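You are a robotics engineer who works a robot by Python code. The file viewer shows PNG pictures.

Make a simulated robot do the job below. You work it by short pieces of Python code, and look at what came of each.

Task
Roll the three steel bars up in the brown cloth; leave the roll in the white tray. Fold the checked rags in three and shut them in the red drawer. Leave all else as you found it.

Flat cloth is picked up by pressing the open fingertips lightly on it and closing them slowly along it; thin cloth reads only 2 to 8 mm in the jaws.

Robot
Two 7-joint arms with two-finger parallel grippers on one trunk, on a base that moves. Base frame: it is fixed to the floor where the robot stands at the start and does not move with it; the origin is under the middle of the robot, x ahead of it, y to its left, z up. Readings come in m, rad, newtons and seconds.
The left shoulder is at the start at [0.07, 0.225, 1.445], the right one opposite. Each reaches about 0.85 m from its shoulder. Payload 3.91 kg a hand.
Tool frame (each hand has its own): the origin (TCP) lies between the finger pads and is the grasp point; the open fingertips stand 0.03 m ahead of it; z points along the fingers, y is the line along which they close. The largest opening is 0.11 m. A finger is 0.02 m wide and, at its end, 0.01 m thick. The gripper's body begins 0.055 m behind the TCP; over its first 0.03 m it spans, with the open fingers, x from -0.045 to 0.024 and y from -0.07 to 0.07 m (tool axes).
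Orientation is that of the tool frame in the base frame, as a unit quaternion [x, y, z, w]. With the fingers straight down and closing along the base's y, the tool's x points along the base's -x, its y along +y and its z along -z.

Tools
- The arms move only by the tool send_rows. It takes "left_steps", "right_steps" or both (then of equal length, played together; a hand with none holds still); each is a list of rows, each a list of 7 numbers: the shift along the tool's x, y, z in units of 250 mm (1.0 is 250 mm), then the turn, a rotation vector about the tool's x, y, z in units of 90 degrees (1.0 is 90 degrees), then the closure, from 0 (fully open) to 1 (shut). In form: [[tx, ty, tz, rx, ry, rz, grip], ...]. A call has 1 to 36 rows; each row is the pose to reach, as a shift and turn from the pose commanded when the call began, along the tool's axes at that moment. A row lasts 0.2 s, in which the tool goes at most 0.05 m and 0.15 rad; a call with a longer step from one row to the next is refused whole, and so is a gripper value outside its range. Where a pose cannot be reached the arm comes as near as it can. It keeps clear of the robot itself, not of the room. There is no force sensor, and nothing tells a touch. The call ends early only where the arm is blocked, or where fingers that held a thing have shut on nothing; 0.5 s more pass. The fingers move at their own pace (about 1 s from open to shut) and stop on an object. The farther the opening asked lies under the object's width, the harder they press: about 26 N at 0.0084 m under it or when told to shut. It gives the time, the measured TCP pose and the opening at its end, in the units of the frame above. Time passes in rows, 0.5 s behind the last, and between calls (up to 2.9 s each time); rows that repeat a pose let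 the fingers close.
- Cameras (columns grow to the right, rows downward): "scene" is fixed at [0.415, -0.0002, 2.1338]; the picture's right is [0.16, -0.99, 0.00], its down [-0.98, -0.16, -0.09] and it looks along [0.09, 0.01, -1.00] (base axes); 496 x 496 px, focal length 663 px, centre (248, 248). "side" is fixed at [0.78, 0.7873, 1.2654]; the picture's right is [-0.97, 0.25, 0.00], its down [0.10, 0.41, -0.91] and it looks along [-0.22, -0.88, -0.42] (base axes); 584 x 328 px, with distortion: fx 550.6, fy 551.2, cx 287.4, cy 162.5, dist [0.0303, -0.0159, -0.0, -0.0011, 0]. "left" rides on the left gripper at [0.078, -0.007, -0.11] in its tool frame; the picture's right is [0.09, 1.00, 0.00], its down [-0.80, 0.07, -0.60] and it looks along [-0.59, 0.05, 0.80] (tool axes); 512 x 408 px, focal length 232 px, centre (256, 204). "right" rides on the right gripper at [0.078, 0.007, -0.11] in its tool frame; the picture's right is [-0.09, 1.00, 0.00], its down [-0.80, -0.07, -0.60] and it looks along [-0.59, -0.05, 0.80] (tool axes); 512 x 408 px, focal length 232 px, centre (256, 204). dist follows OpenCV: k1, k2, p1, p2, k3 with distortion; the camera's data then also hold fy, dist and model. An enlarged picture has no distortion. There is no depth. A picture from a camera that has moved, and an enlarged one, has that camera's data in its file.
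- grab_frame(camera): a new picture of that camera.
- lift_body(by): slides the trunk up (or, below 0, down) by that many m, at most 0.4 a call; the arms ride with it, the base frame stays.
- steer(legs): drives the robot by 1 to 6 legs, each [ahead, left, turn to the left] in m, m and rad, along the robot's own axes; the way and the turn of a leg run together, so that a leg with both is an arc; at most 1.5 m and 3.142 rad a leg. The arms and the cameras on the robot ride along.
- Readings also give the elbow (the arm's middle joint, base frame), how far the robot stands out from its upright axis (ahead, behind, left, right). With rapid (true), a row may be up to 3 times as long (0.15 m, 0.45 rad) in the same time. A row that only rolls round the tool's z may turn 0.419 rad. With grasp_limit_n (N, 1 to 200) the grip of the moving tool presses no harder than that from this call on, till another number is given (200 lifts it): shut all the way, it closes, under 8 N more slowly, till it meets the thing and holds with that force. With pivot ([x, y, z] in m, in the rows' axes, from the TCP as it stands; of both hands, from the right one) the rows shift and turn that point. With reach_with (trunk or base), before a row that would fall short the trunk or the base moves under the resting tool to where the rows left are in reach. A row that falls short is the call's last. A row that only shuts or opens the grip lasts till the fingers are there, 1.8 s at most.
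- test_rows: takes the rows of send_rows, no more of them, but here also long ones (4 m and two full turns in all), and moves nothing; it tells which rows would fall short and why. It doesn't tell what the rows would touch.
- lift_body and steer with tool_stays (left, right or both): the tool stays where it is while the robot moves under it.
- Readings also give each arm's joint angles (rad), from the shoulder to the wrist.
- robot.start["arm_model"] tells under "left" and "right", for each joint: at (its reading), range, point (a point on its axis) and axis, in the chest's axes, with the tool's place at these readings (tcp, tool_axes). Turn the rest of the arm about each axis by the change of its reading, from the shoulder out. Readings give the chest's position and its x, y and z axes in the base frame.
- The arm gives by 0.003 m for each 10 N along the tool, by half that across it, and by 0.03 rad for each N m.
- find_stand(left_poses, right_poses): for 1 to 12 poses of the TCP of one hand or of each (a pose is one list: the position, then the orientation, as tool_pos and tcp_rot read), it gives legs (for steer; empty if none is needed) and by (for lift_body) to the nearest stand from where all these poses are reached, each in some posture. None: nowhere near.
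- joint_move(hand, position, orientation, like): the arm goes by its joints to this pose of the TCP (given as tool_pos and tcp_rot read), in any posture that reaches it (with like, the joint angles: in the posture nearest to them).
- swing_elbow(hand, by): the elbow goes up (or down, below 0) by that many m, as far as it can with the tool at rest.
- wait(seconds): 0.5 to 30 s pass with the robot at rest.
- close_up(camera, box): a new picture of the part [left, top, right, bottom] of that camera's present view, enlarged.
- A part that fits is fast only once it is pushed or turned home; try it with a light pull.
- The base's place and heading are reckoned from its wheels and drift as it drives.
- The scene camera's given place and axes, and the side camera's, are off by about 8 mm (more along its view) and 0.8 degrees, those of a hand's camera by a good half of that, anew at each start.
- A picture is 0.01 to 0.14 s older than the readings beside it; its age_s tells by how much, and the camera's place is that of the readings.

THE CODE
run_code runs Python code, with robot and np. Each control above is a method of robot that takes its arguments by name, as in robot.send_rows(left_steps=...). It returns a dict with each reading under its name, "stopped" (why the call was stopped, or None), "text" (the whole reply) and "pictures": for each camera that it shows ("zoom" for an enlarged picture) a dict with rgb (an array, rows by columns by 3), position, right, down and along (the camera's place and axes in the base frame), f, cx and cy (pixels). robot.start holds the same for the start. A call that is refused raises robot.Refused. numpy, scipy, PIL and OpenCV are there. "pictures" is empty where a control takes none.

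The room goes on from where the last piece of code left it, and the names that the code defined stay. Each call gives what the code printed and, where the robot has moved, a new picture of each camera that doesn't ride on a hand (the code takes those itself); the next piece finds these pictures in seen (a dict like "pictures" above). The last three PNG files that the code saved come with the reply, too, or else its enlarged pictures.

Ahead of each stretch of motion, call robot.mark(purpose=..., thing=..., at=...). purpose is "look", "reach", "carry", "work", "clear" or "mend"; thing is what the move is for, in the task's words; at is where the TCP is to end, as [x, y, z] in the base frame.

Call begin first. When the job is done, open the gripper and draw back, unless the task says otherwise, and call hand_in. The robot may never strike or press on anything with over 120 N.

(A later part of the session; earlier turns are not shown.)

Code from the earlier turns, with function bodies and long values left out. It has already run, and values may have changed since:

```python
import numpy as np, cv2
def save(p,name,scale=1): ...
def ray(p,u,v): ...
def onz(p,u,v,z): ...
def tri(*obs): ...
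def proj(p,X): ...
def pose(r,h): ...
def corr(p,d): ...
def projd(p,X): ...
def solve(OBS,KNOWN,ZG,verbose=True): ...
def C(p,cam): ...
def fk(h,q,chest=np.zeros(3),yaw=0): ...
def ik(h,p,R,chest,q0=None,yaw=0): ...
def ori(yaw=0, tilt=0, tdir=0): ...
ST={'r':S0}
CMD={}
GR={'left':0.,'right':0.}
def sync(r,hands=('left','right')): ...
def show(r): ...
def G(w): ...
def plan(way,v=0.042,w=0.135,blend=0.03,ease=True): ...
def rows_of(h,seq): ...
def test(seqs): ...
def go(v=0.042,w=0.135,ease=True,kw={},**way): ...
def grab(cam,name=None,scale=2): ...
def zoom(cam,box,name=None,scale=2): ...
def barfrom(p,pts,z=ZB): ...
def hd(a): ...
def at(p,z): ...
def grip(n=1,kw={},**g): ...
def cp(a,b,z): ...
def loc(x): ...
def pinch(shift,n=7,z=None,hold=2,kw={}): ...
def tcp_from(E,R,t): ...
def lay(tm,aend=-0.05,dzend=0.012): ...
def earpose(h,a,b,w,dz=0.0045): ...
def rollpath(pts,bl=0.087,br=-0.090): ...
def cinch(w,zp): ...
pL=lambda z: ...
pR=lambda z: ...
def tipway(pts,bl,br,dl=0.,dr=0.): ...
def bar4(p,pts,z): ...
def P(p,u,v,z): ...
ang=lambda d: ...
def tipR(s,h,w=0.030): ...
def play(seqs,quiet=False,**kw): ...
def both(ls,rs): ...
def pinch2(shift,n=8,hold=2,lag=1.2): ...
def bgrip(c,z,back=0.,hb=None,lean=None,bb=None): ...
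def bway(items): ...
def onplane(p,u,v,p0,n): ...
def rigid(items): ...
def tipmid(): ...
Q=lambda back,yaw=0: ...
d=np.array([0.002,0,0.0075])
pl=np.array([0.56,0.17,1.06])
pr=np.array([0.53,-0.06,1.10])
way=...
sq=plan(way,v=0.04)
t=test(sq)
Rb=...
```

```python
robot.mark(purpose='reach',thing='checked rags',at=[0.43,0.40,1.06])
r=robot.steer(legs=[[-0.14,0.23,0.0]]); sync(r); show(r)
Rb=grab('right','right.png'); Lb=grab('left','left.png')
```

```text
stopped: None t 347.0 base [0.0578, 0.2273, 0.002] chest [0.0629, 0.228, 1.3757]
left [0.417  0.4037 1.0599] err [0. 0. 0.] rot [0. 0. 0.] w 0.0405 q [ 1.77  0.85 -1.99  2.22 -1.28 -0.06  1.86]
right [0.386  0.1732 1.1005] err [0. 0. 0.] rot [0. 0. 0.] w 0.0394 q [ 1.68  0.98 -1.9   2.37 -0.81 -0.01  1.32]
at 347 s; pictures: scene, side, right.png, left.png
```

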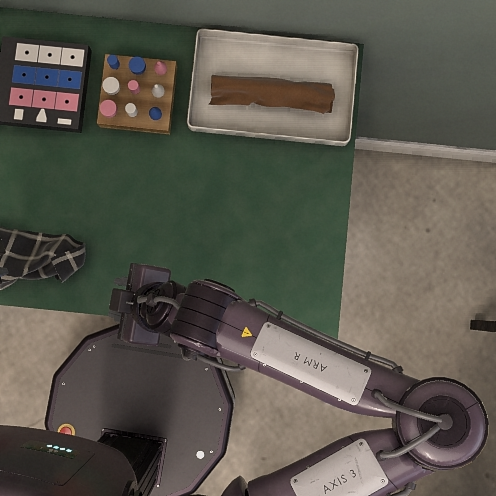

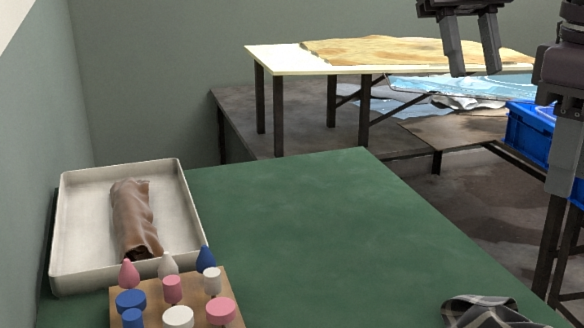

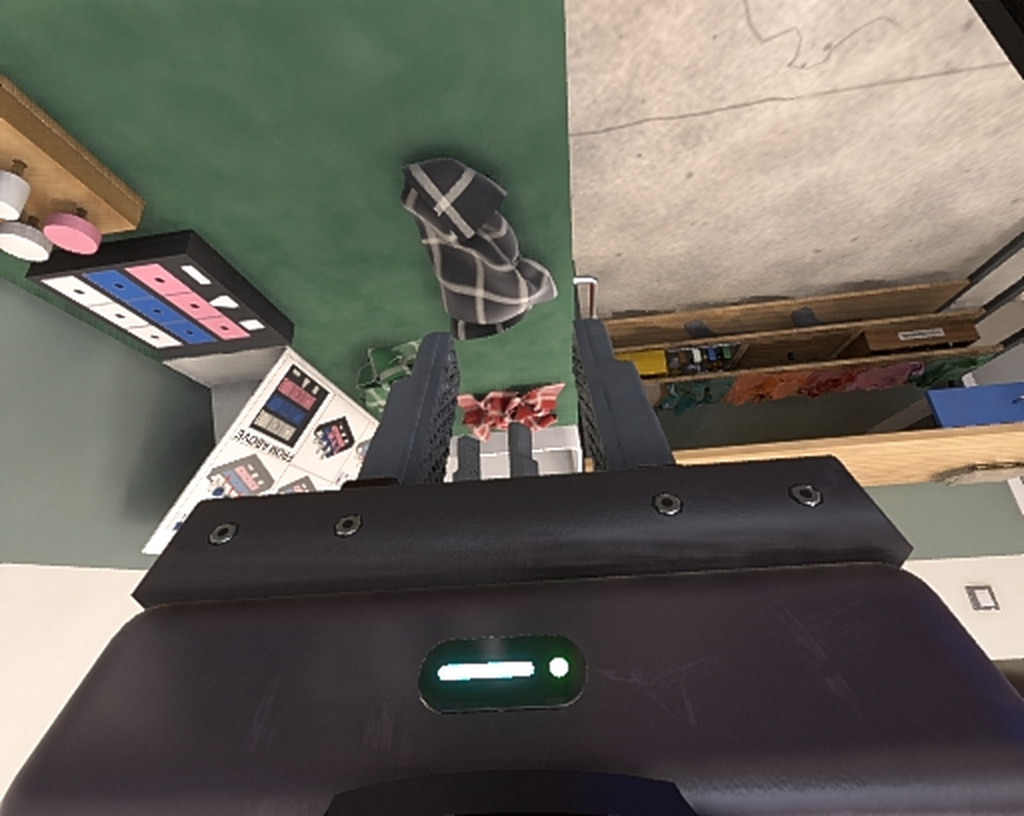

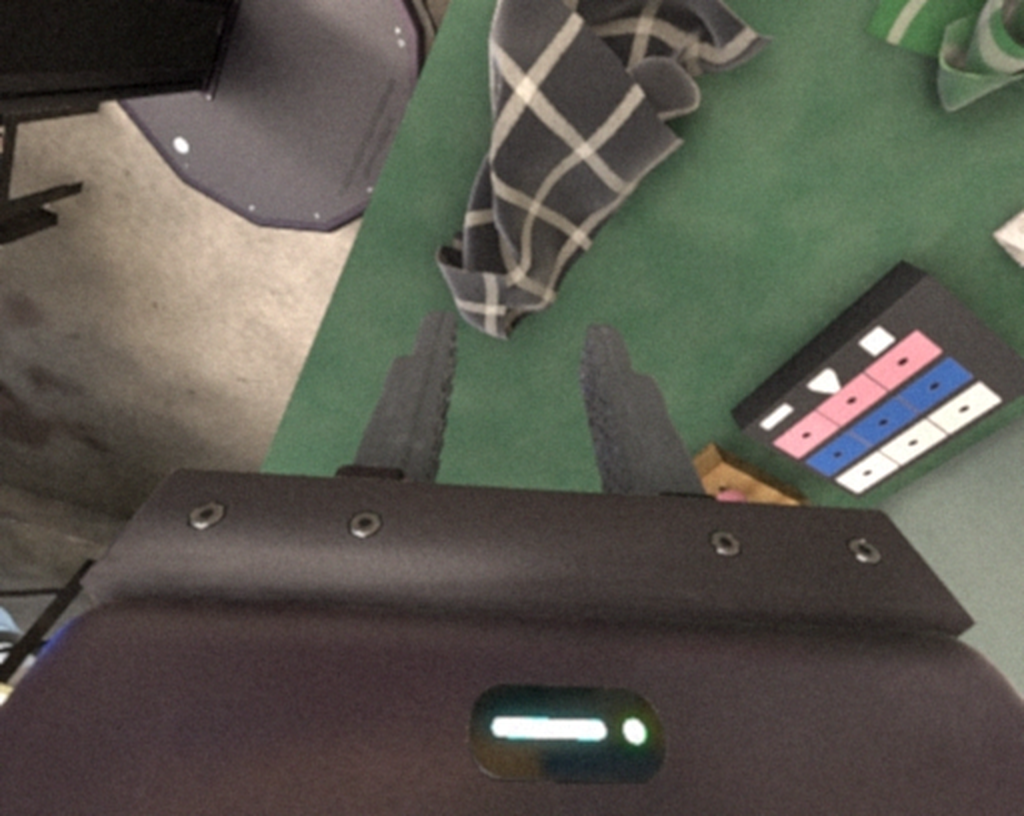

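```python
z1=zoom('right',[180,65,310,175],'z1.png'); z3=zoom('left',[200,0,400,175],'z3.png'); zc=zoom('scene',[0,205,100,305],'zc.png')
```

```text
at 347 s; pictures: z1.png, z3.png, zc.png
```

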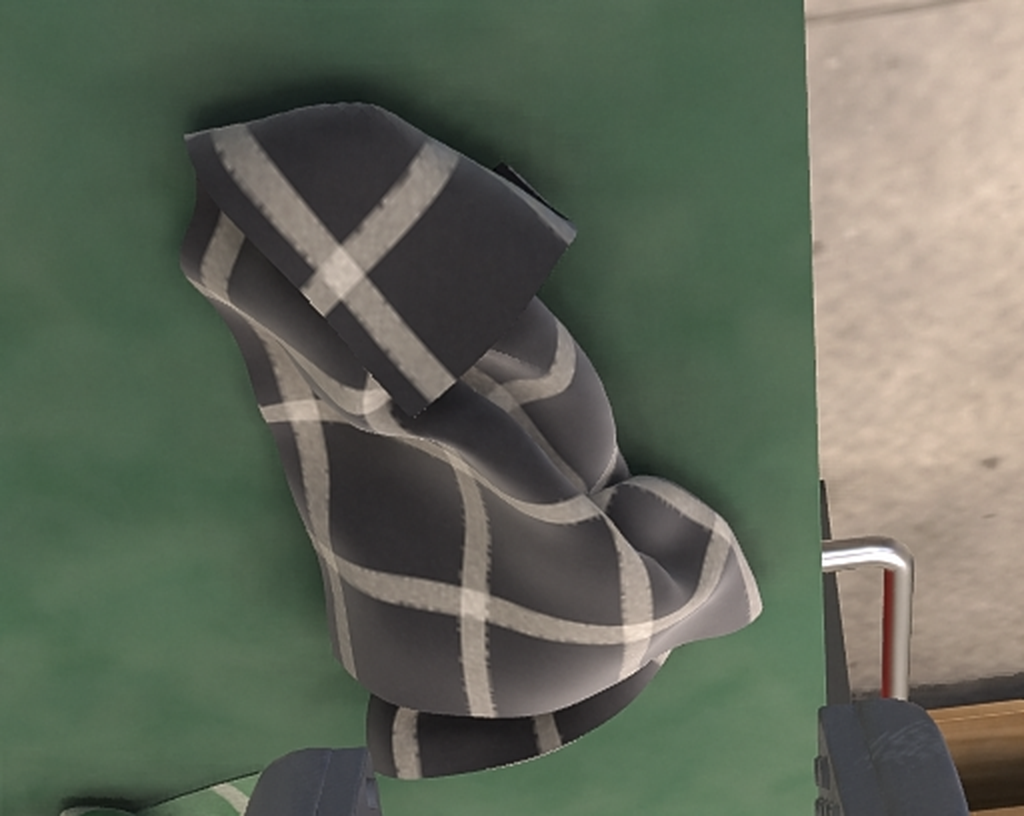

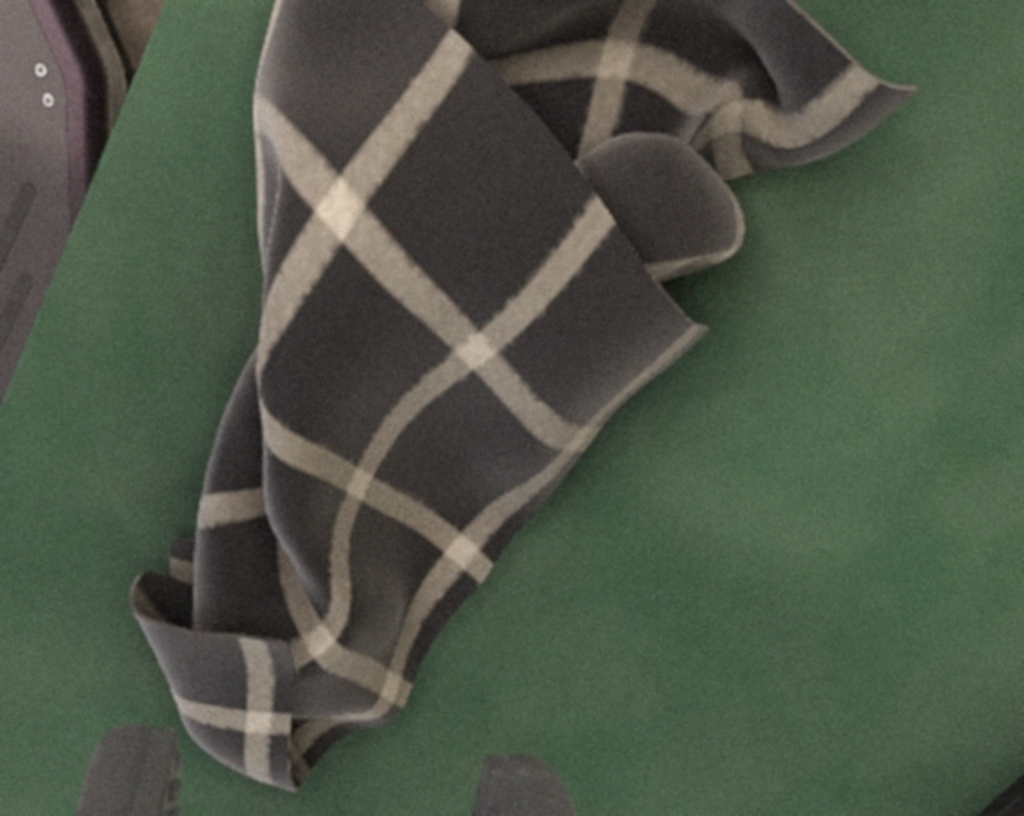

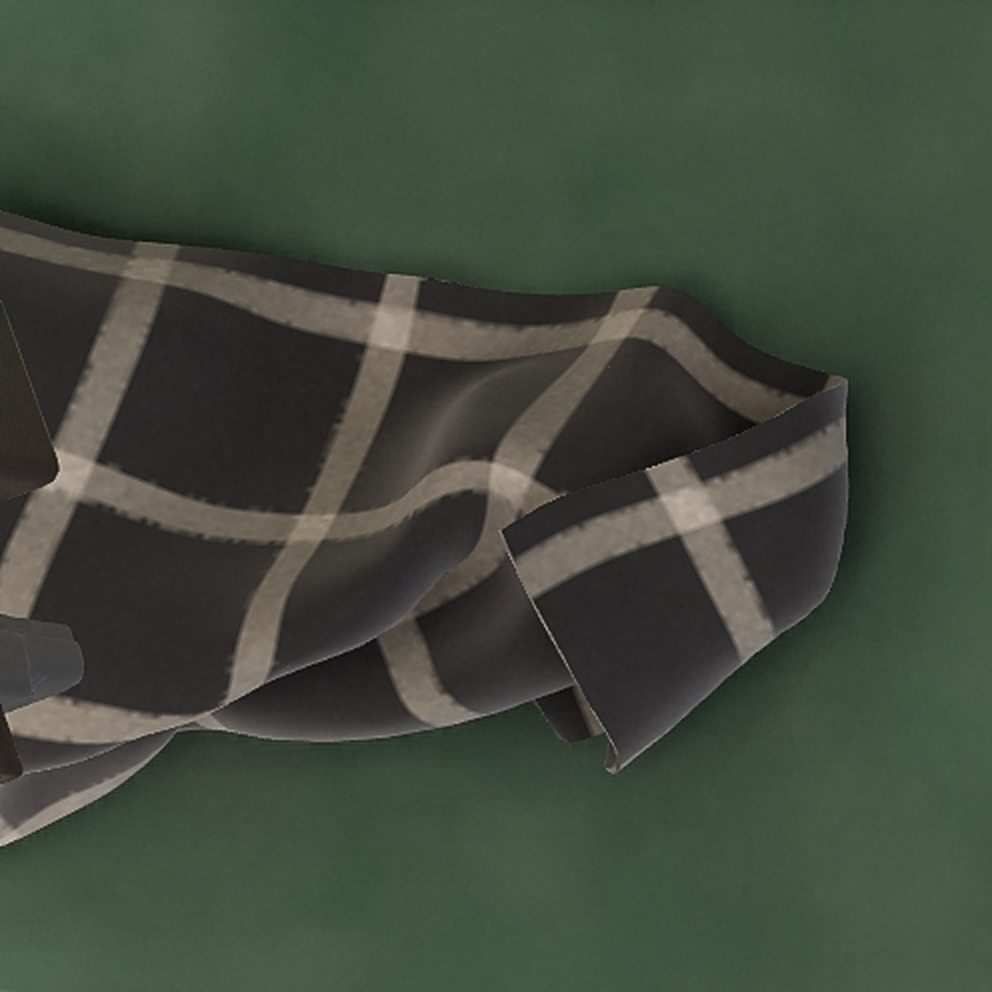

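```python
def T(*a):
    X,res=tri(*[(p,u/2,v/2) for p,u,v in a]); return X.round(4),res
print('A',T((z1,415,417),(zc,501,530)),T((z1,415,417),(zc,501,530),(z3,293,638)))
print('A cross',T((z1,340,272),(zc,690,508),(z3,260,722)))
print('A edge stripe',T((z1,316,310),(zc,668,461),(z3,291,722)))
print('A short stripe',T((z1,445,392),(zc,526,583),(z3,257,638)))
print('A fold short',T((z1,575,238),(zc,615,770)))
print('A fold long',T((z1,186,135),(zc,847,380),(z3,297,790)))
print('x21',T((z1,371,402),(zc,505,480),(z3,320,640)))
print('x edge3',T((z1,215,290),(zc,628,320),(z3,392,690)))
print('x edge2',T((z1,305,410),(zc,392,328),(z3,462,550)))
print('x edge1',T((z1,328,555),(zc,150,265),(z3,570,440)))
print('x 22',T((z1,460,458),(zc,310,527),(z3,360,482)))
print('x 12',T((z1,474,604),(zc,72,478),(z3,476,350)))
print('x 13',T((z1,637,634),(z3,340,208)))
print('B?',T((z1,355,678),(z3,708,328)), 'B edge stripe',T((z1,484,716),(z3,603,207)),T((z1,630,675),(z3,460,40)))
print('C',P(z3,915,90,0.826))
```

```text
A (array([0.4317, 0.361 , 0.8734]), [0.001, 0.001]) (array([0.4324, 0.3664, 0.866 ]), [0.0022, 0.0033, 0.0019])
A cross (array([0.4427, 0.3347, 0.8524]), [0.0026, 0.0028, 0.0016])
A edge stripe (array([0.4501, 0.3408, 0.8554]), [0.0027, 0.0034, 0.0022])
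A short stripe (array([0.4239, 0.3602, 0.8651]), [0.0025, 0.0038, 0.002])
A fold short (array([0.3908, 0.3382, 0.8482]), [0.0017, 0.0017])
A fold long (array([0.472 , 0.3134, 0.8322]), [0.002, 0.0016, 0.0014])
x21 (array([0.442 , 0.3686, 0.8588]), [0.003, 0.0025, 0.0019])
x edge3 (array([0.4778, 0.3593, 0.8288]), [0.0033, 0.0026, 0.002])
x edge2 (array([0.4682, 0.4062, 0.8251]), [0.0024, 0.0025, 0.0019])
x edge1 (array([0.4711, 0.4492, 0.8394]), [0.0028, 0.0012, 0.0027])
x 22 (array([0.4272, 0.4077, 0.845 ]), [0.0021, 0.0022, 0.0013])
x 12 (array([0.4296, 0.4505, 0.8596]), [0.0027, 0.0034, 0.0021])
x 13 (array([0.3856, 0.4569, 0.8712]), [0.0015, 0.0015])
B? (array([0.474 , 0.4891, 0.8559]), [0.0002, 0.0002]) B edge stripe (array([0.4335, 0.4906, 0.8719]), [0.0017, 0.0017]) (array([0.3895, 0.4956, 0.8589]), [0.0014, 0.0014])
C [0.4865 0.5556 0.826 ]
at 347 s; pictures: none, as the robot has not moved
```

```python
def scoop(h,az,lean,flip=None):
    # body leans toward azimuth az, jaws close in that vertical plane; camera 90 deg to the left of az unless flipped
    yaw=az-90 if not flip else az+90
    return ori(yaw,lean,az)
EA=np.array([0.419,0.3555,0.862]); RA=scoop('right',118,36)
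EB=np.array([0.460,0.4895,0.862]); RB=scoop('left',98,42)
def tipat(E,R,t): return tcp_from(E,R,t)   # TCP such that point E is at tool coordinates t
way={'right':[(np.array([0.385,0.28,1.03]),ori(55,8,118),G(0.03)),(tipat(EA,RA,[0,0,0.075]),RA,G(0.028))],
     'left':[(np.array([0.44,0.55,1.02]),ori(-20,25,98),G(0.03)),(tipat(EB,RB,[0,0,0.14]),RB,G(0.028))]}
sq=plan(way,v=0.04); t=test(sq)
if 'every row' in t['text']:
    robot.mark(purpose='reach',thing='black checked rag',at=sq['right'][-1][0].tolist())
    r=play(sq)
    Rb=grab('right','right.png'); Lb=grab('left','left.png')
```

```text
14 rows: right hand would fall short: row 10, 11, 12, 13, 14 (row 10: the arm would meet the robot's body; short by 0.019 m and 0.087 rad; no clear posture reaches the last pose from here; it does with the base 0.0 m ahead and 0.2 to the left; with reach_with the robot looks for a place from which the rows are in reach)
at 347 s; pictures: scene, side
```

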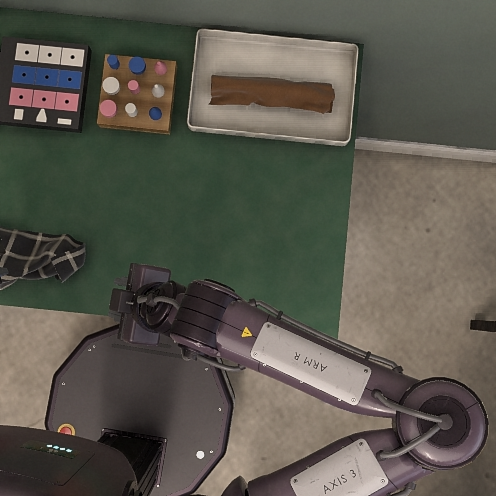

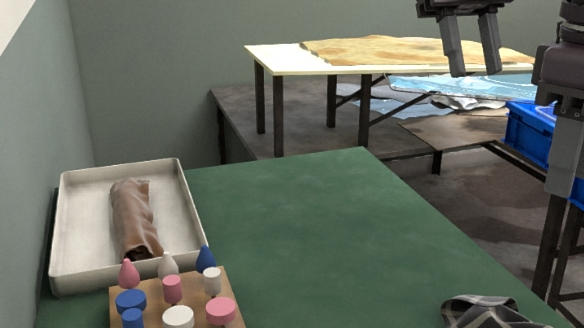

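```python
def trial(h,poses):
    rows=rows_of(h,[(p,R,GR[h]) for p,R in poses]); t=robot.test_rows(**{h+'_steps':rows}); return 'ok' if 'every row' in t['text'] else t['text'][:150]
for dy in (0,0.10):
  for az,le in ((118,36),(105,30),(90,30),(110,20),(150,45),(180,50)):
    R=scoop('right',az,le); E=EA-[0,dy,0]
    print(dy,az,le,trial('right',[(np.array([0.40,0.25-dy,1.0]),ori(55,8,118)),(tipat(E,R,[0,0,0.06]),R),(tipat(E,R,[0,0,0.016]),R)]))
```

```text
0 118 36 right hand would fall short: row 2, 3 (row 2: the arm would meet the other arm; short by 0.139 m and 0.576 rad; no clear posture reaches the last pose
0 105 30 right hand would fall short: row 2, 3 (row 2: the arm would meet the other arm; short by 0.136 m and 0.663 rad; no clear posture reaches the last pose
0 90 30 right hand would fall short: row 2, 3 (row 2: the arm would meet the other arm; short by 0.138 m and 0.873 rad; no clear posture reaches the last pose
0 110 20 right hand would fall short: row 2, 3 (row 2: the arm would meet the other arm; short by 0.12 m and 0.506 rad; no clear posture reaches the last pose 
0 150 45 right hand would fall short: row 2, 3 (row 2: the arm would meet the robot's body; short by 0.096 m and 0.419 rad; the last pose is in reach with the 
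0 180 50 right hand would fall short: row 2, 3 (row 2: the arm would meet the robot's body; short by 0.08 m and 0.541 rad; another posture of the arm reaches t
0.1 118 36 right hand would fall short: row 2, 3 (row 2: the arm would meet the other arm; short by 0.075 m and 0.314 rad; the last pose is in reach with the tru
0.1 105 30 right hand would fall short: row 2, 3 (row 2: the arm would meet the other arm; short by 0.062 m and 0.314 rad; the last pose is in reach with the tru
0.1 90 30 right hand would fall short: row 2, 3 (row 2: the arm would meet the other arm; short by 0.066 m and 0.419 rad; the last pose is in reach with the tru
0.1 110 20 right hand would fall short: row 2, 3 (row 2: the arm would meet the other arm; short by 0.031 m and 0.14 rad; another posture of the arm reaches the 
0.1 150 45 right hand would fall short: row 2, 3 (row 2: joint 5 at its end (1 is at the shoulder); short by 0.053 m and 0.227 rad; another posture of the arm re
0.1 180 50 right hand would fall short: row 2, 3 (row 2: the arm would meet the robot's body; short by 0.034 m and 0.227 rad; another posture of the arm reaches
at 347 s; pictures: scene, side
```

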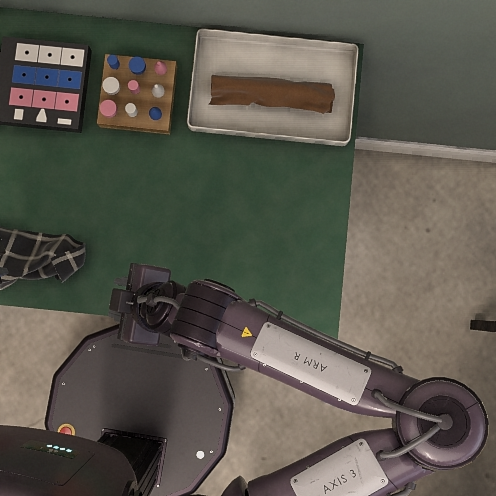

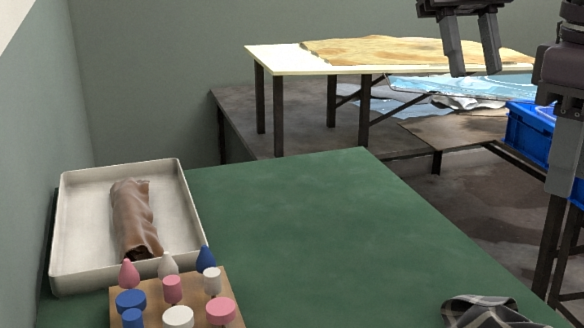

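```python
def trial2(**poses):
    t=robot.test_rows(**{h+'_steps':rows_of(h,[(p,R,GR[h]) for p,R in ps]) for h,ps in poses.items()}); return 'ok' if 'every row' in t['text'] else t['text'][:190]
pB=(tipat(EB,RB,[0,0,0.15]),RB)
for dy in (0,0.10):
  for az,le in ((118,36),(105,30),(90,30),(75,30),(110,20)):
    R=scoop('right',az,le); E=EA-[0,dy,0]
    print(dy,az,le,trial2(left=[pB]*3,right=[(np.array([0.39,0.22-dy,1.04]),ori(65,10,-90)),(tipat(E,R,[0,0,0.06]),R),(tipat(E,R,[0,0,0.016]),R)]))
```

```text
0 118 36 right hand would fall short: row 2, 3 (row 2: the arm would meet the robot's body; short by 0.089 m and 0.419 rad; no clear posture reaches the last pose from here; it does with the base 0.0
0 105 30 right hand would fall short: row 2, 3 (row 2: the arm would meet the robot's body; short by 0.078 m and 0.419 rad; no clear posture reaches the last pose from here; it does with the base 0.0
0 90 30 right hand would fall short: row 2, 3 (row 2: the arm would meet the robot's body; short by 0.084 m and 0.524 rad; no clear posture reaches the last pose from here; it does with the base 0.0
0 75 30 right hand would fall short: row 2, 3 (row 2: the arm would meet the robot's body; short by 0.083 m and 0.611 rad; no clear posture reaches the last pose from here; it does with the base 0.0
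0 110 20 right hand would fall short: row 2, 3 (row 2: the arm would meet the robot's body; short by 0.051 m and 0.244 rad; no clear posture reaches the last pose from here; it does with the base 0.0
0.1 118 36 right hand would fall short: row 2, 3 (row 2: the arm would meet the robot's body; short by 0.048 m and 0.227 rad; the last pose is in reach with the trunk moved by 0.05 m; with reach_with t
0.1 105 30 right hand would fall short: row 2, 3 (row 2: the arm would meet the robot's body; short by 0.03 m and 0.157 rad; the last pose is in reach with the trunk moved by 0.05 m; with reach_with th
0.1 90 30 right hand would fall short: row 2, 3 (row 2: joint 5, 7 at its end (1 is at the shoulder); short by 0.038 m and 0.244 rad; the last pose is in reach with the trunk moved by -0.6 m; with rea
0.1 75 30 right hand would fall short: row 2, 3 (row 2: joint 5, 7 at its end (1 is at the shoulder); short by 0.069 m and 0.506 rad; the last pose is in reach with the trunk moved by -0.55 m; with re
0.1 110 20 ok
at 347 s; pictures: scene, side
```

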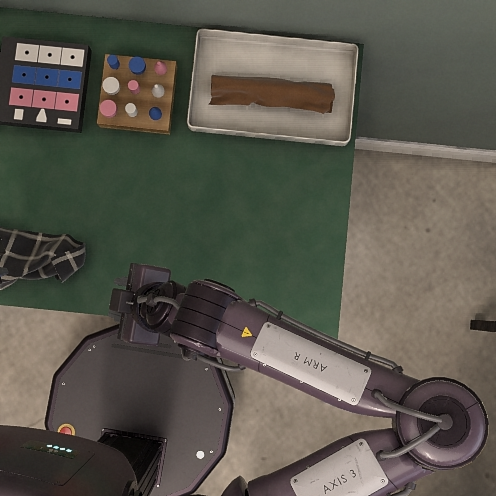

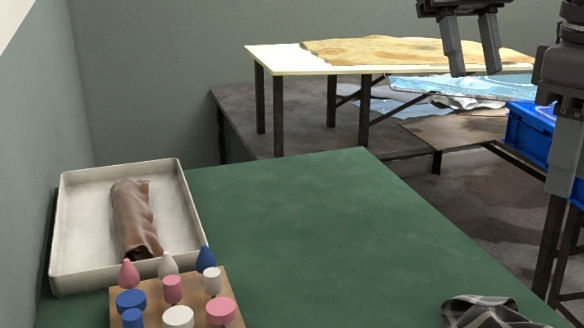

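```python
way={'left':[(np.array([0.44,0.53,1.0]),ori(-15,28,98),G(0.03)),(tipat(EB,RB,[0,0,0.060]),RB,G(0.028))]}
sq=plan(way,v=0.04); t=test(sq)
if 'every row' in t['text']:
    robot.mark(purpose='reach',thing='black checked rag',at=tipat(EB,RB,[0,0,0.012]).tolist())
    r=play(sq)
    Lb=grab('left','left.png'); z3=zoom('left',[150,60,350,220],'z3.png'); z1=zoom('right',[190,110,290,190],'z1.png')
```

```text
13 rows: every row is in reach
stopped: None t 350.6 base [0.0578, 0.2272, -0.0] chest [0.0633, 0.2281, 1.3757]
left [0.4554 0.5288 0.9072] err [ 0.001  -0.0005  0.0006] rot [ 0.  -0.1  0. ] w 0.0286 q [ 1.26  1.25 -2.12  1.59 -0.38  0.54  2.11]
right [0.3864 0.1734 1.1003] err [ 0.0004  0.0002 -0.0002] rot [0. 0. 0.] w 0.0394 q [ 1.68  0.98 -1.9   2.37 -0.81 -0.01  1.32]
at 351 s; pictures: scene, side, left.png, z3.png, z1.png
```

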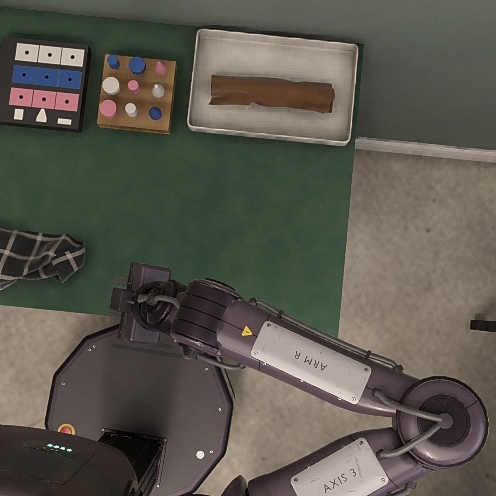

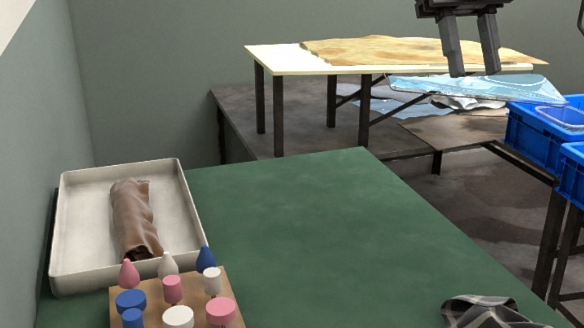

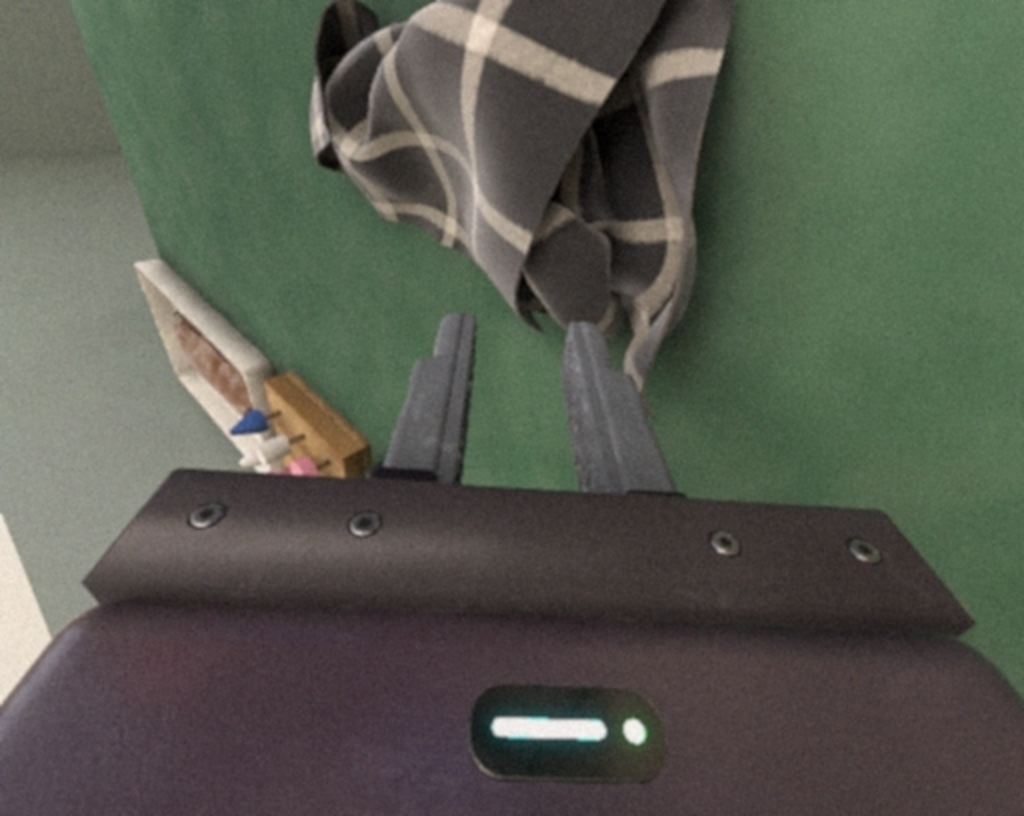

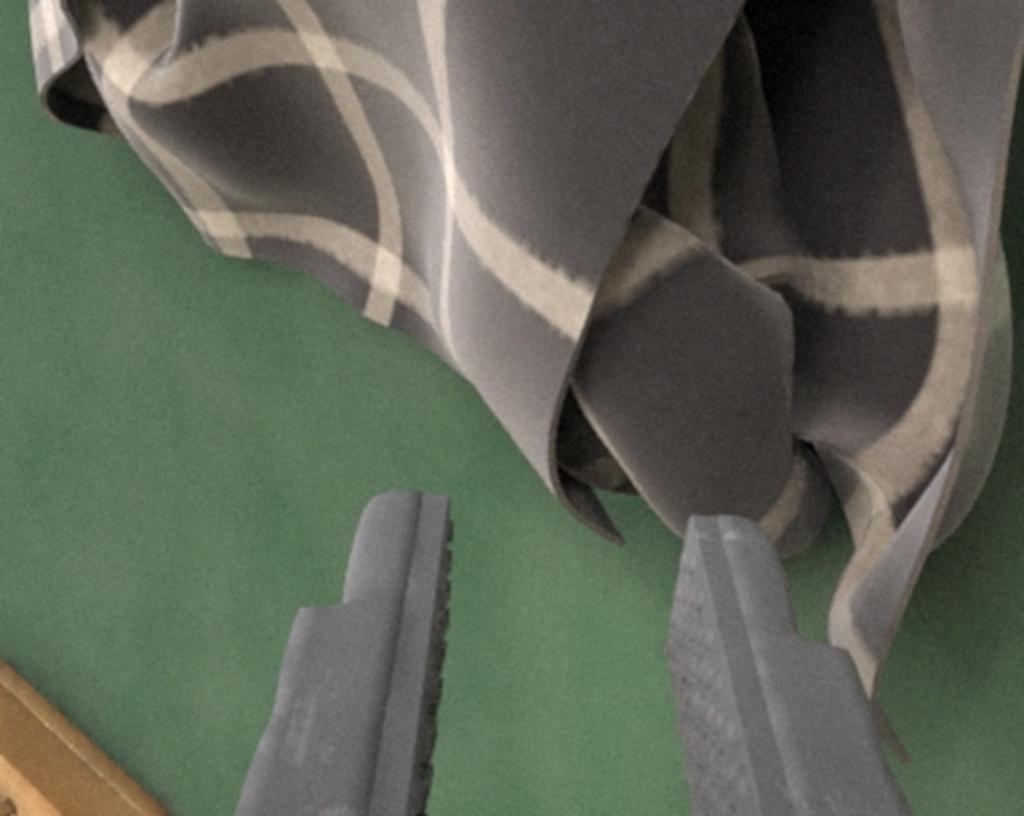

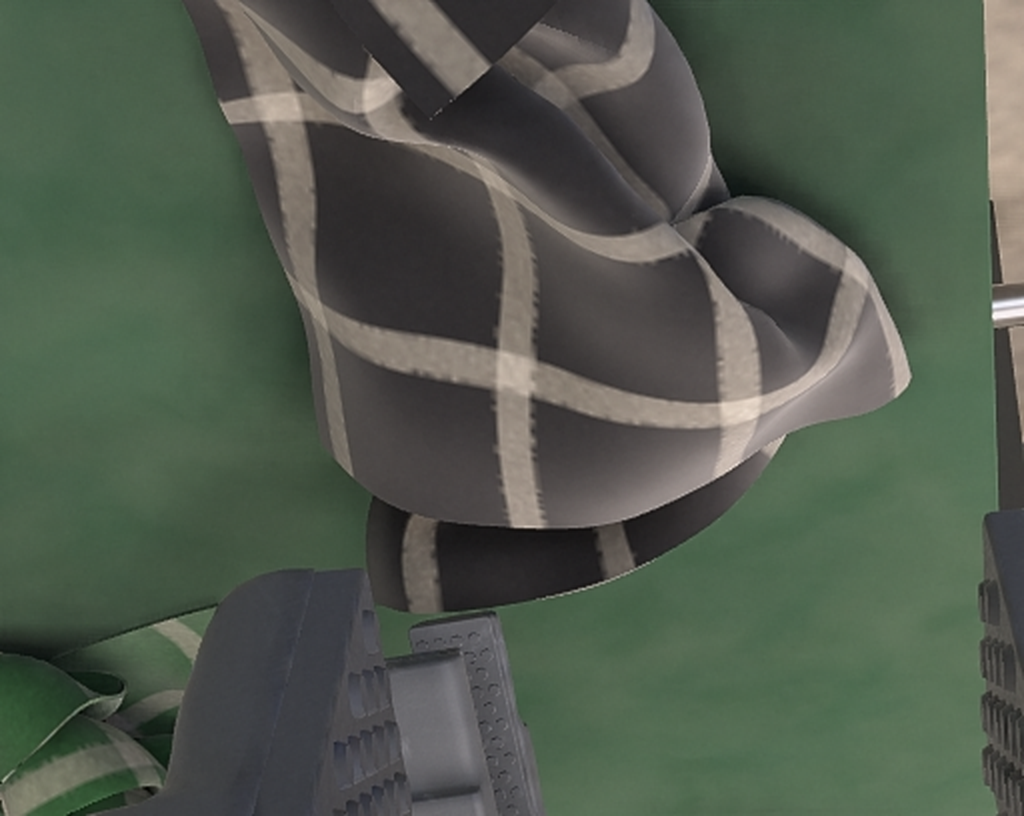

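```python
def intool(h,X): p,R=pose(ST['r'],h); return R.inv().apply(np.array(X)-p).round(4)
for a,b in [((527,527),(587,318)),((352,472),(551,455)),((735,468),None)]:
    if b: X,res=T((z1,*a),(z3,*b)); print(X,res,intool('left',X))
def ontoolz(p,h,u,v,tz):
    q,R=pose(ST['r'],h); n=R.apply([0,0,1]); return onplane(p,u,v,q+n*tz,n)
for u,v in [(587,318),(565,390),(553,450),(575,510),(622,543)]: print((u,v),intool('left',ontoolz(z3,'left',u,v,0.062)),intool('left',ontoolz(z3,'left',u,v,0.072)))
print('bulge',[intool('left',P(z3,u,v,z)) for u,v in [(700,400)] for z in (0.835,0.845,0.855)])
```

```text
[0.4342 0.4933 0.8704] [0.0011, 0.0011] [0.026  0.0006 0.0488]
[0.4676 0.482  0.8576] [0.0049, 0.0049] [-0.0054 -0.0025  0.069 ]
(587, 318) [0.0231 0.0017 0.062 ] [0.02   0.0023 0.072 ]
(565, 390) [ 0.0127 -0.0003  0.062 ] [0.009  0.0002 0.072 ]
(553, 450) [ 0.0035 -0.0012  0.062 ] [-0.0007 -0.0008  0.072 ]
(575, 510) [-0.0058  0.003   0.062 ] [-0.0106  0.0037  0.072 ]
(622, 543) [-0.0107  0.0109  0.062 ] [-0.0158  0.0121  0.072 ]
bulge [array([0.0073, 0.0217, 0.0776]), array([0.0115, 0.0198, 0.0659]), array([0.0158, 0.0178, 0.0542])]
at 351 s; pictures: none, as the robot has not moved
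```

```python
p0,R0=CMD['left']; pg=p0+R0.apply([-0.001,-0.001,0.047])
r=go(v=0.016,left=[(pg,None,G(0.027))])
z3=zoom('left',[170,90,350,235],'z3.png')
r=play({'left':[(pg,R0,G(0.014)),(pg,R0,1.0),(pg,R0,1.0)]})
z2=zoom('left',[170,90,350,235],'z2.png')
```

```text
stopped: None t 352.0 base [0.0578, 0.2272, -0.0] chest [0.0634, 0.2278, 1.3757]
left [0.4611 0.4971 0.8725] err [ 0.0012 -0.0004  0.0002] rot [ 0.  -0.1  0. ] w 0.0286 q [ 1.15  1.13 -2.09  1.52 -0.28  0.49  2.16]
right [0.3862 0.1733 1.1003] err [ 0.0002  0.0001 -0.0002] rot [0. 0. 0.] w 0.0394 q [ 1.68  0.98 -1.9   2.37 -0.81 -0.01  1.32]
stopped: None t 354.2 base [0.0578, 0.2272, -0.0] chest [0.0634, 0.2279, 1.3757]
left [0.4612 0.4973 0.8729] err [ 0.0013 -0.0002  0.0006] rot [-0.1  0.1 -0.1] w 0.002 q [ 1.15  1.13 -2.09  1.52 -0.28  0.5   2.16]
right [0.3863 0.1733 1.1003] err [ 0.0003  0.0001 -0.0002] rot [0. 0. 0.] w 0.0394 q [ 1.68  0.98 -1.9   2.37 -0.81 -0.01  1.32]
at 354 s; pictures: scene, side, z3.png, z2.png
```

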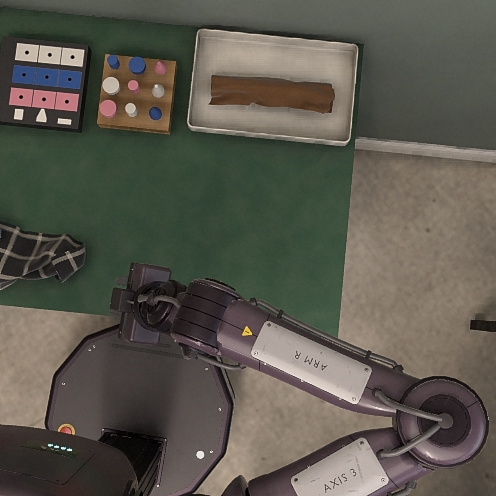

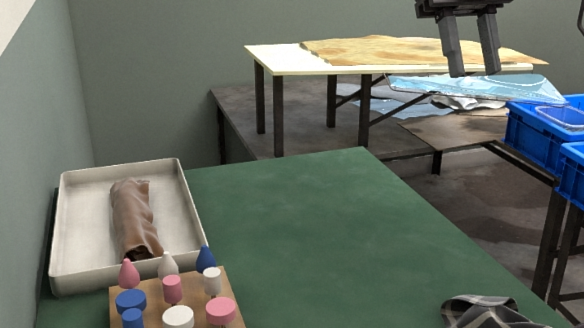

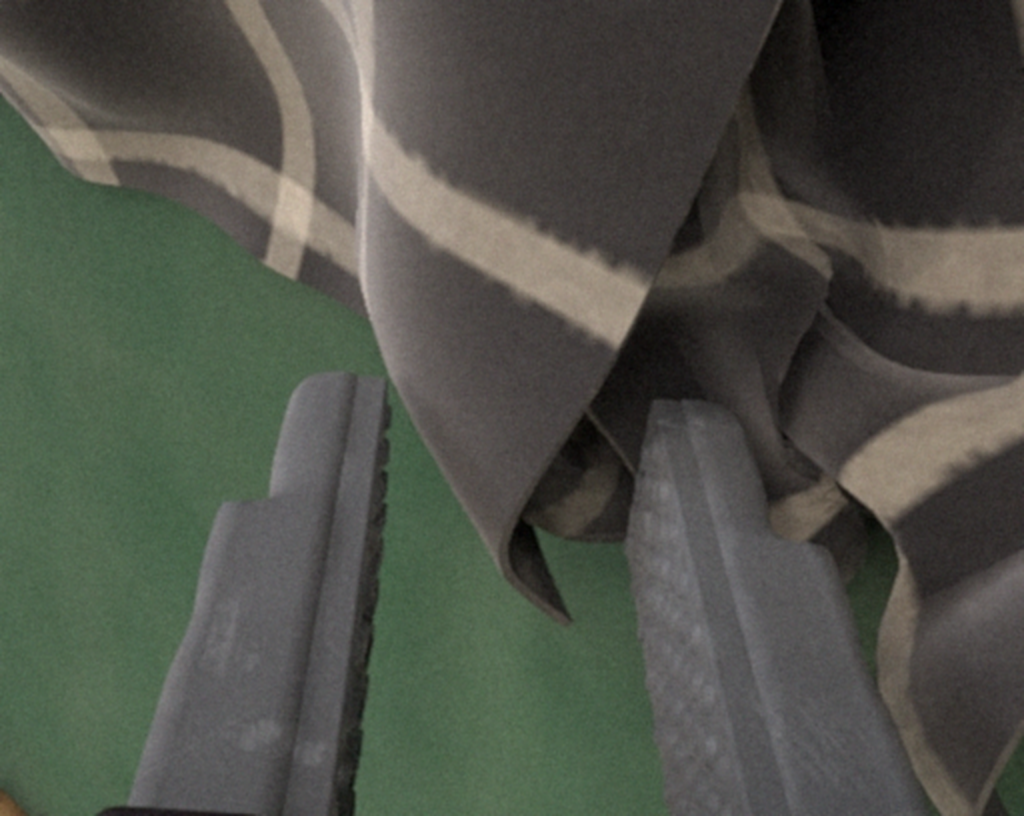

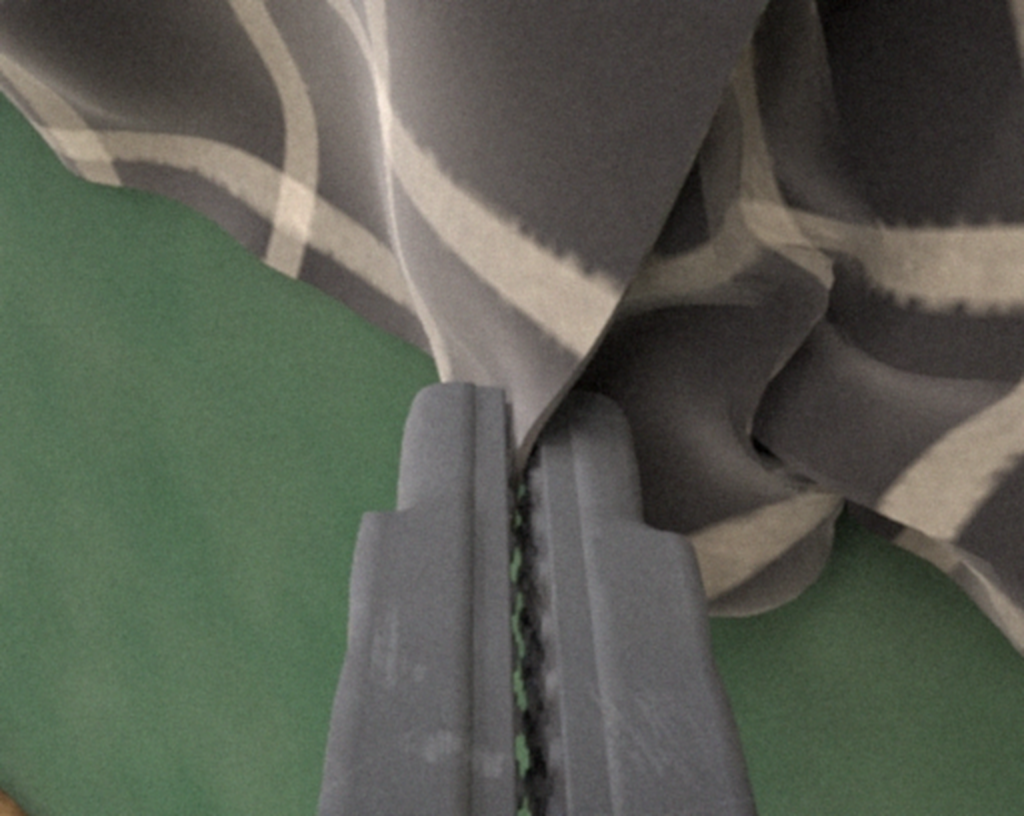

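```python
def tp(E,R): return tcp_from(E,R,[0,0,0.03])
R1=ori(-20,35,98); R2=ori(-60,38,94); R3=ori(-88,42,92); RV=ori(90,55,-90)
way={'left':[(tp([0.47,0.46,0.95],R1),R1,None),(tp([0.495,0.39,1.10],R2),R2,None),(tp([0.51,0.31,1.195],R3),R3,None)],
     'right':[(np.array([0.42,0.10,1.08]),ori(90,40,-90),None),(np.array([0.47,0.04,1.03]),ori(90,50,-90),None),(np.array([0.50,0.03,0.99]),RV,G(0.04))]}
sq=plan(way,v=0.036); t=test(sq)
if 'every row' in t['text']:
    robot.mark(purpose='carry',thing='black checked rag',at=sq['left'][-1][0].tolist())
    r=play(sq)
    Rb=grab('right','right.png'); sd=grab('side','side.png'); zc=zoom('scene',[0,130,170,300],'zc.png')
```

```text
15 rows: every row is in reach
stopped: None t 358.4 base [0.0578, 0.2272, -0.0] chest [0.064, 0.2266, 1.376]
left [0.5096 0.3294 1.2172] err [ 0.0003 -0.0007 -0.0001] rot [ 0.2 -0.   0. ] w 0.002 q [ 1.96  1.08 -1.89  2.04 -0.82  0.52  1.23]
right [0.5009 0.0298 0.9899] err [ 0.0009 -0.0002 -0.0001] rot [-0.2 -0.   0.2] w 0.0394 q [ 1.37  1.12 -2.04  1.64 -0.4   0.69  0.65]
at 360 s; pictures: scene, side, right.png, side.png, zc.png
```

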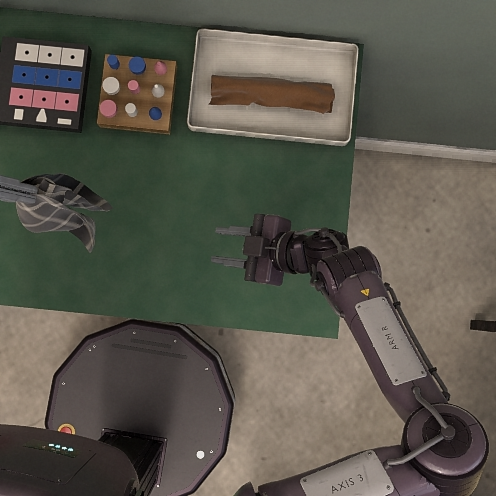

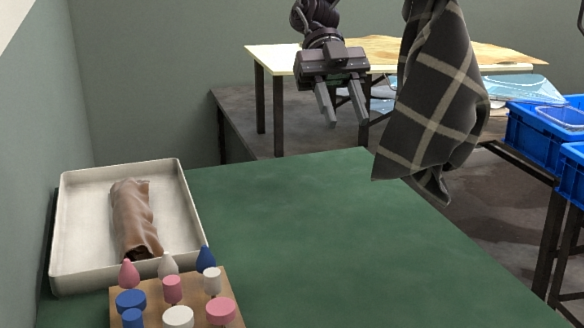

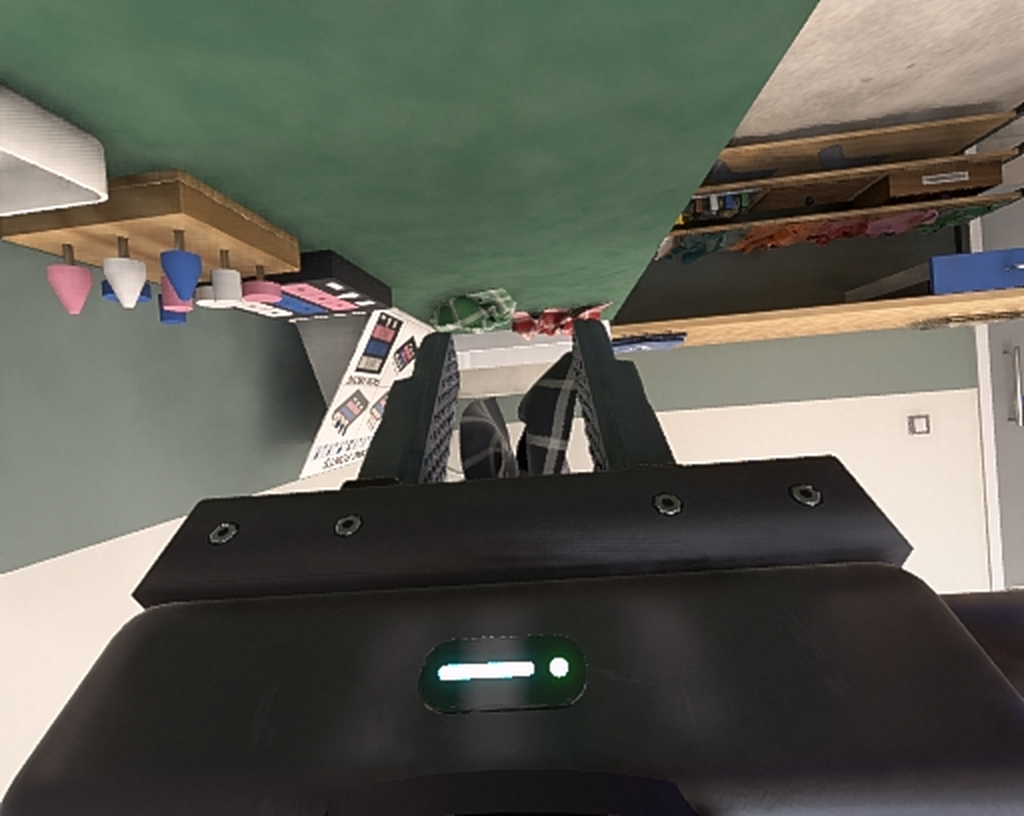

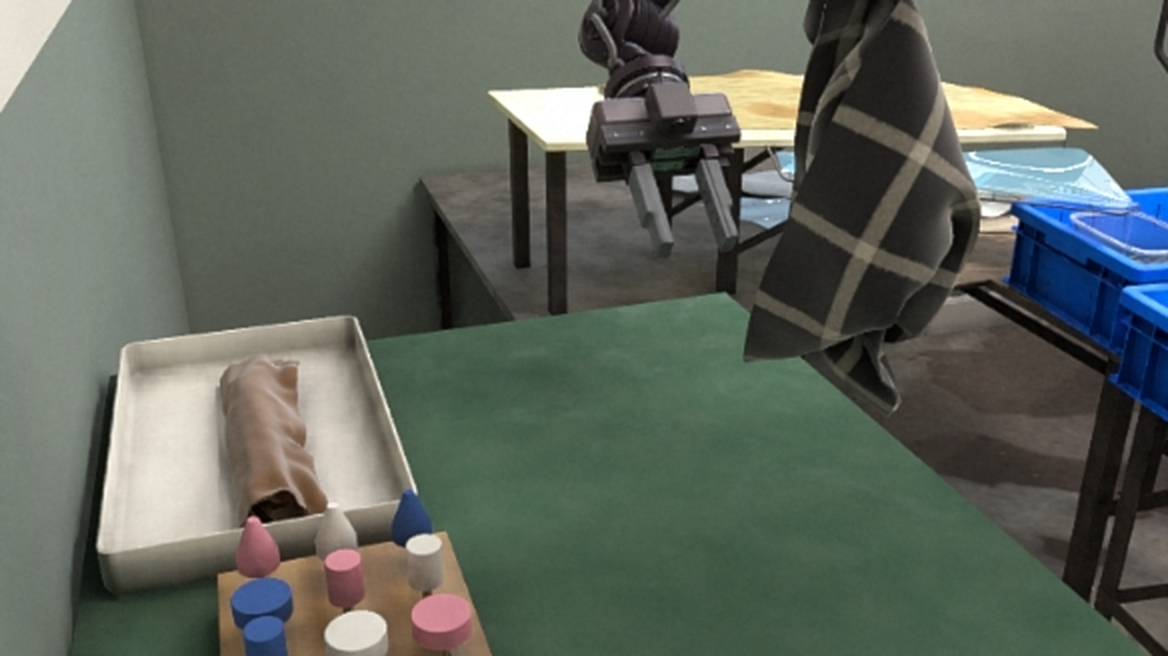

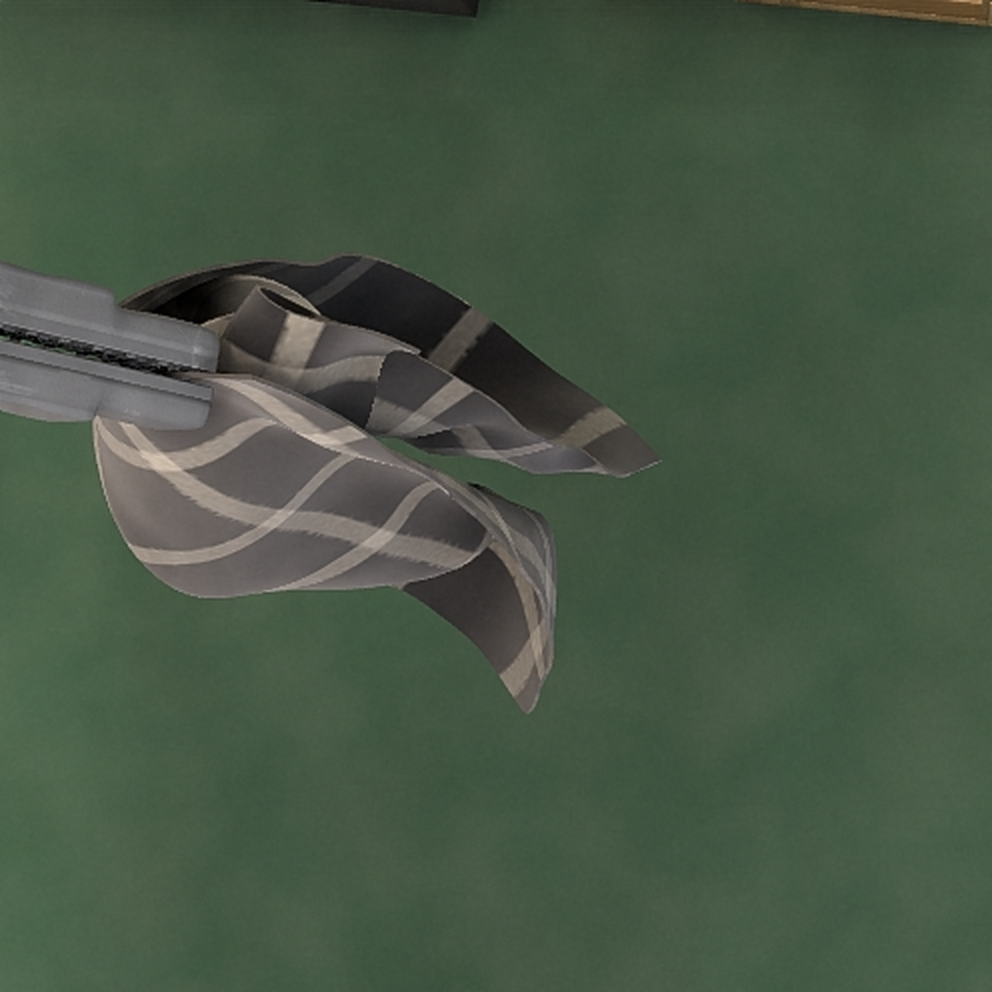

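```python
z1=zoom('scene',[5,165,85,245],'z1.png'); Lb=grab('left','left.png'); z2=zoom('side',[340,0,520,220],'z2.png')
```

```text
at 360 s; pictures: z1.png, left.png, z2.png
```

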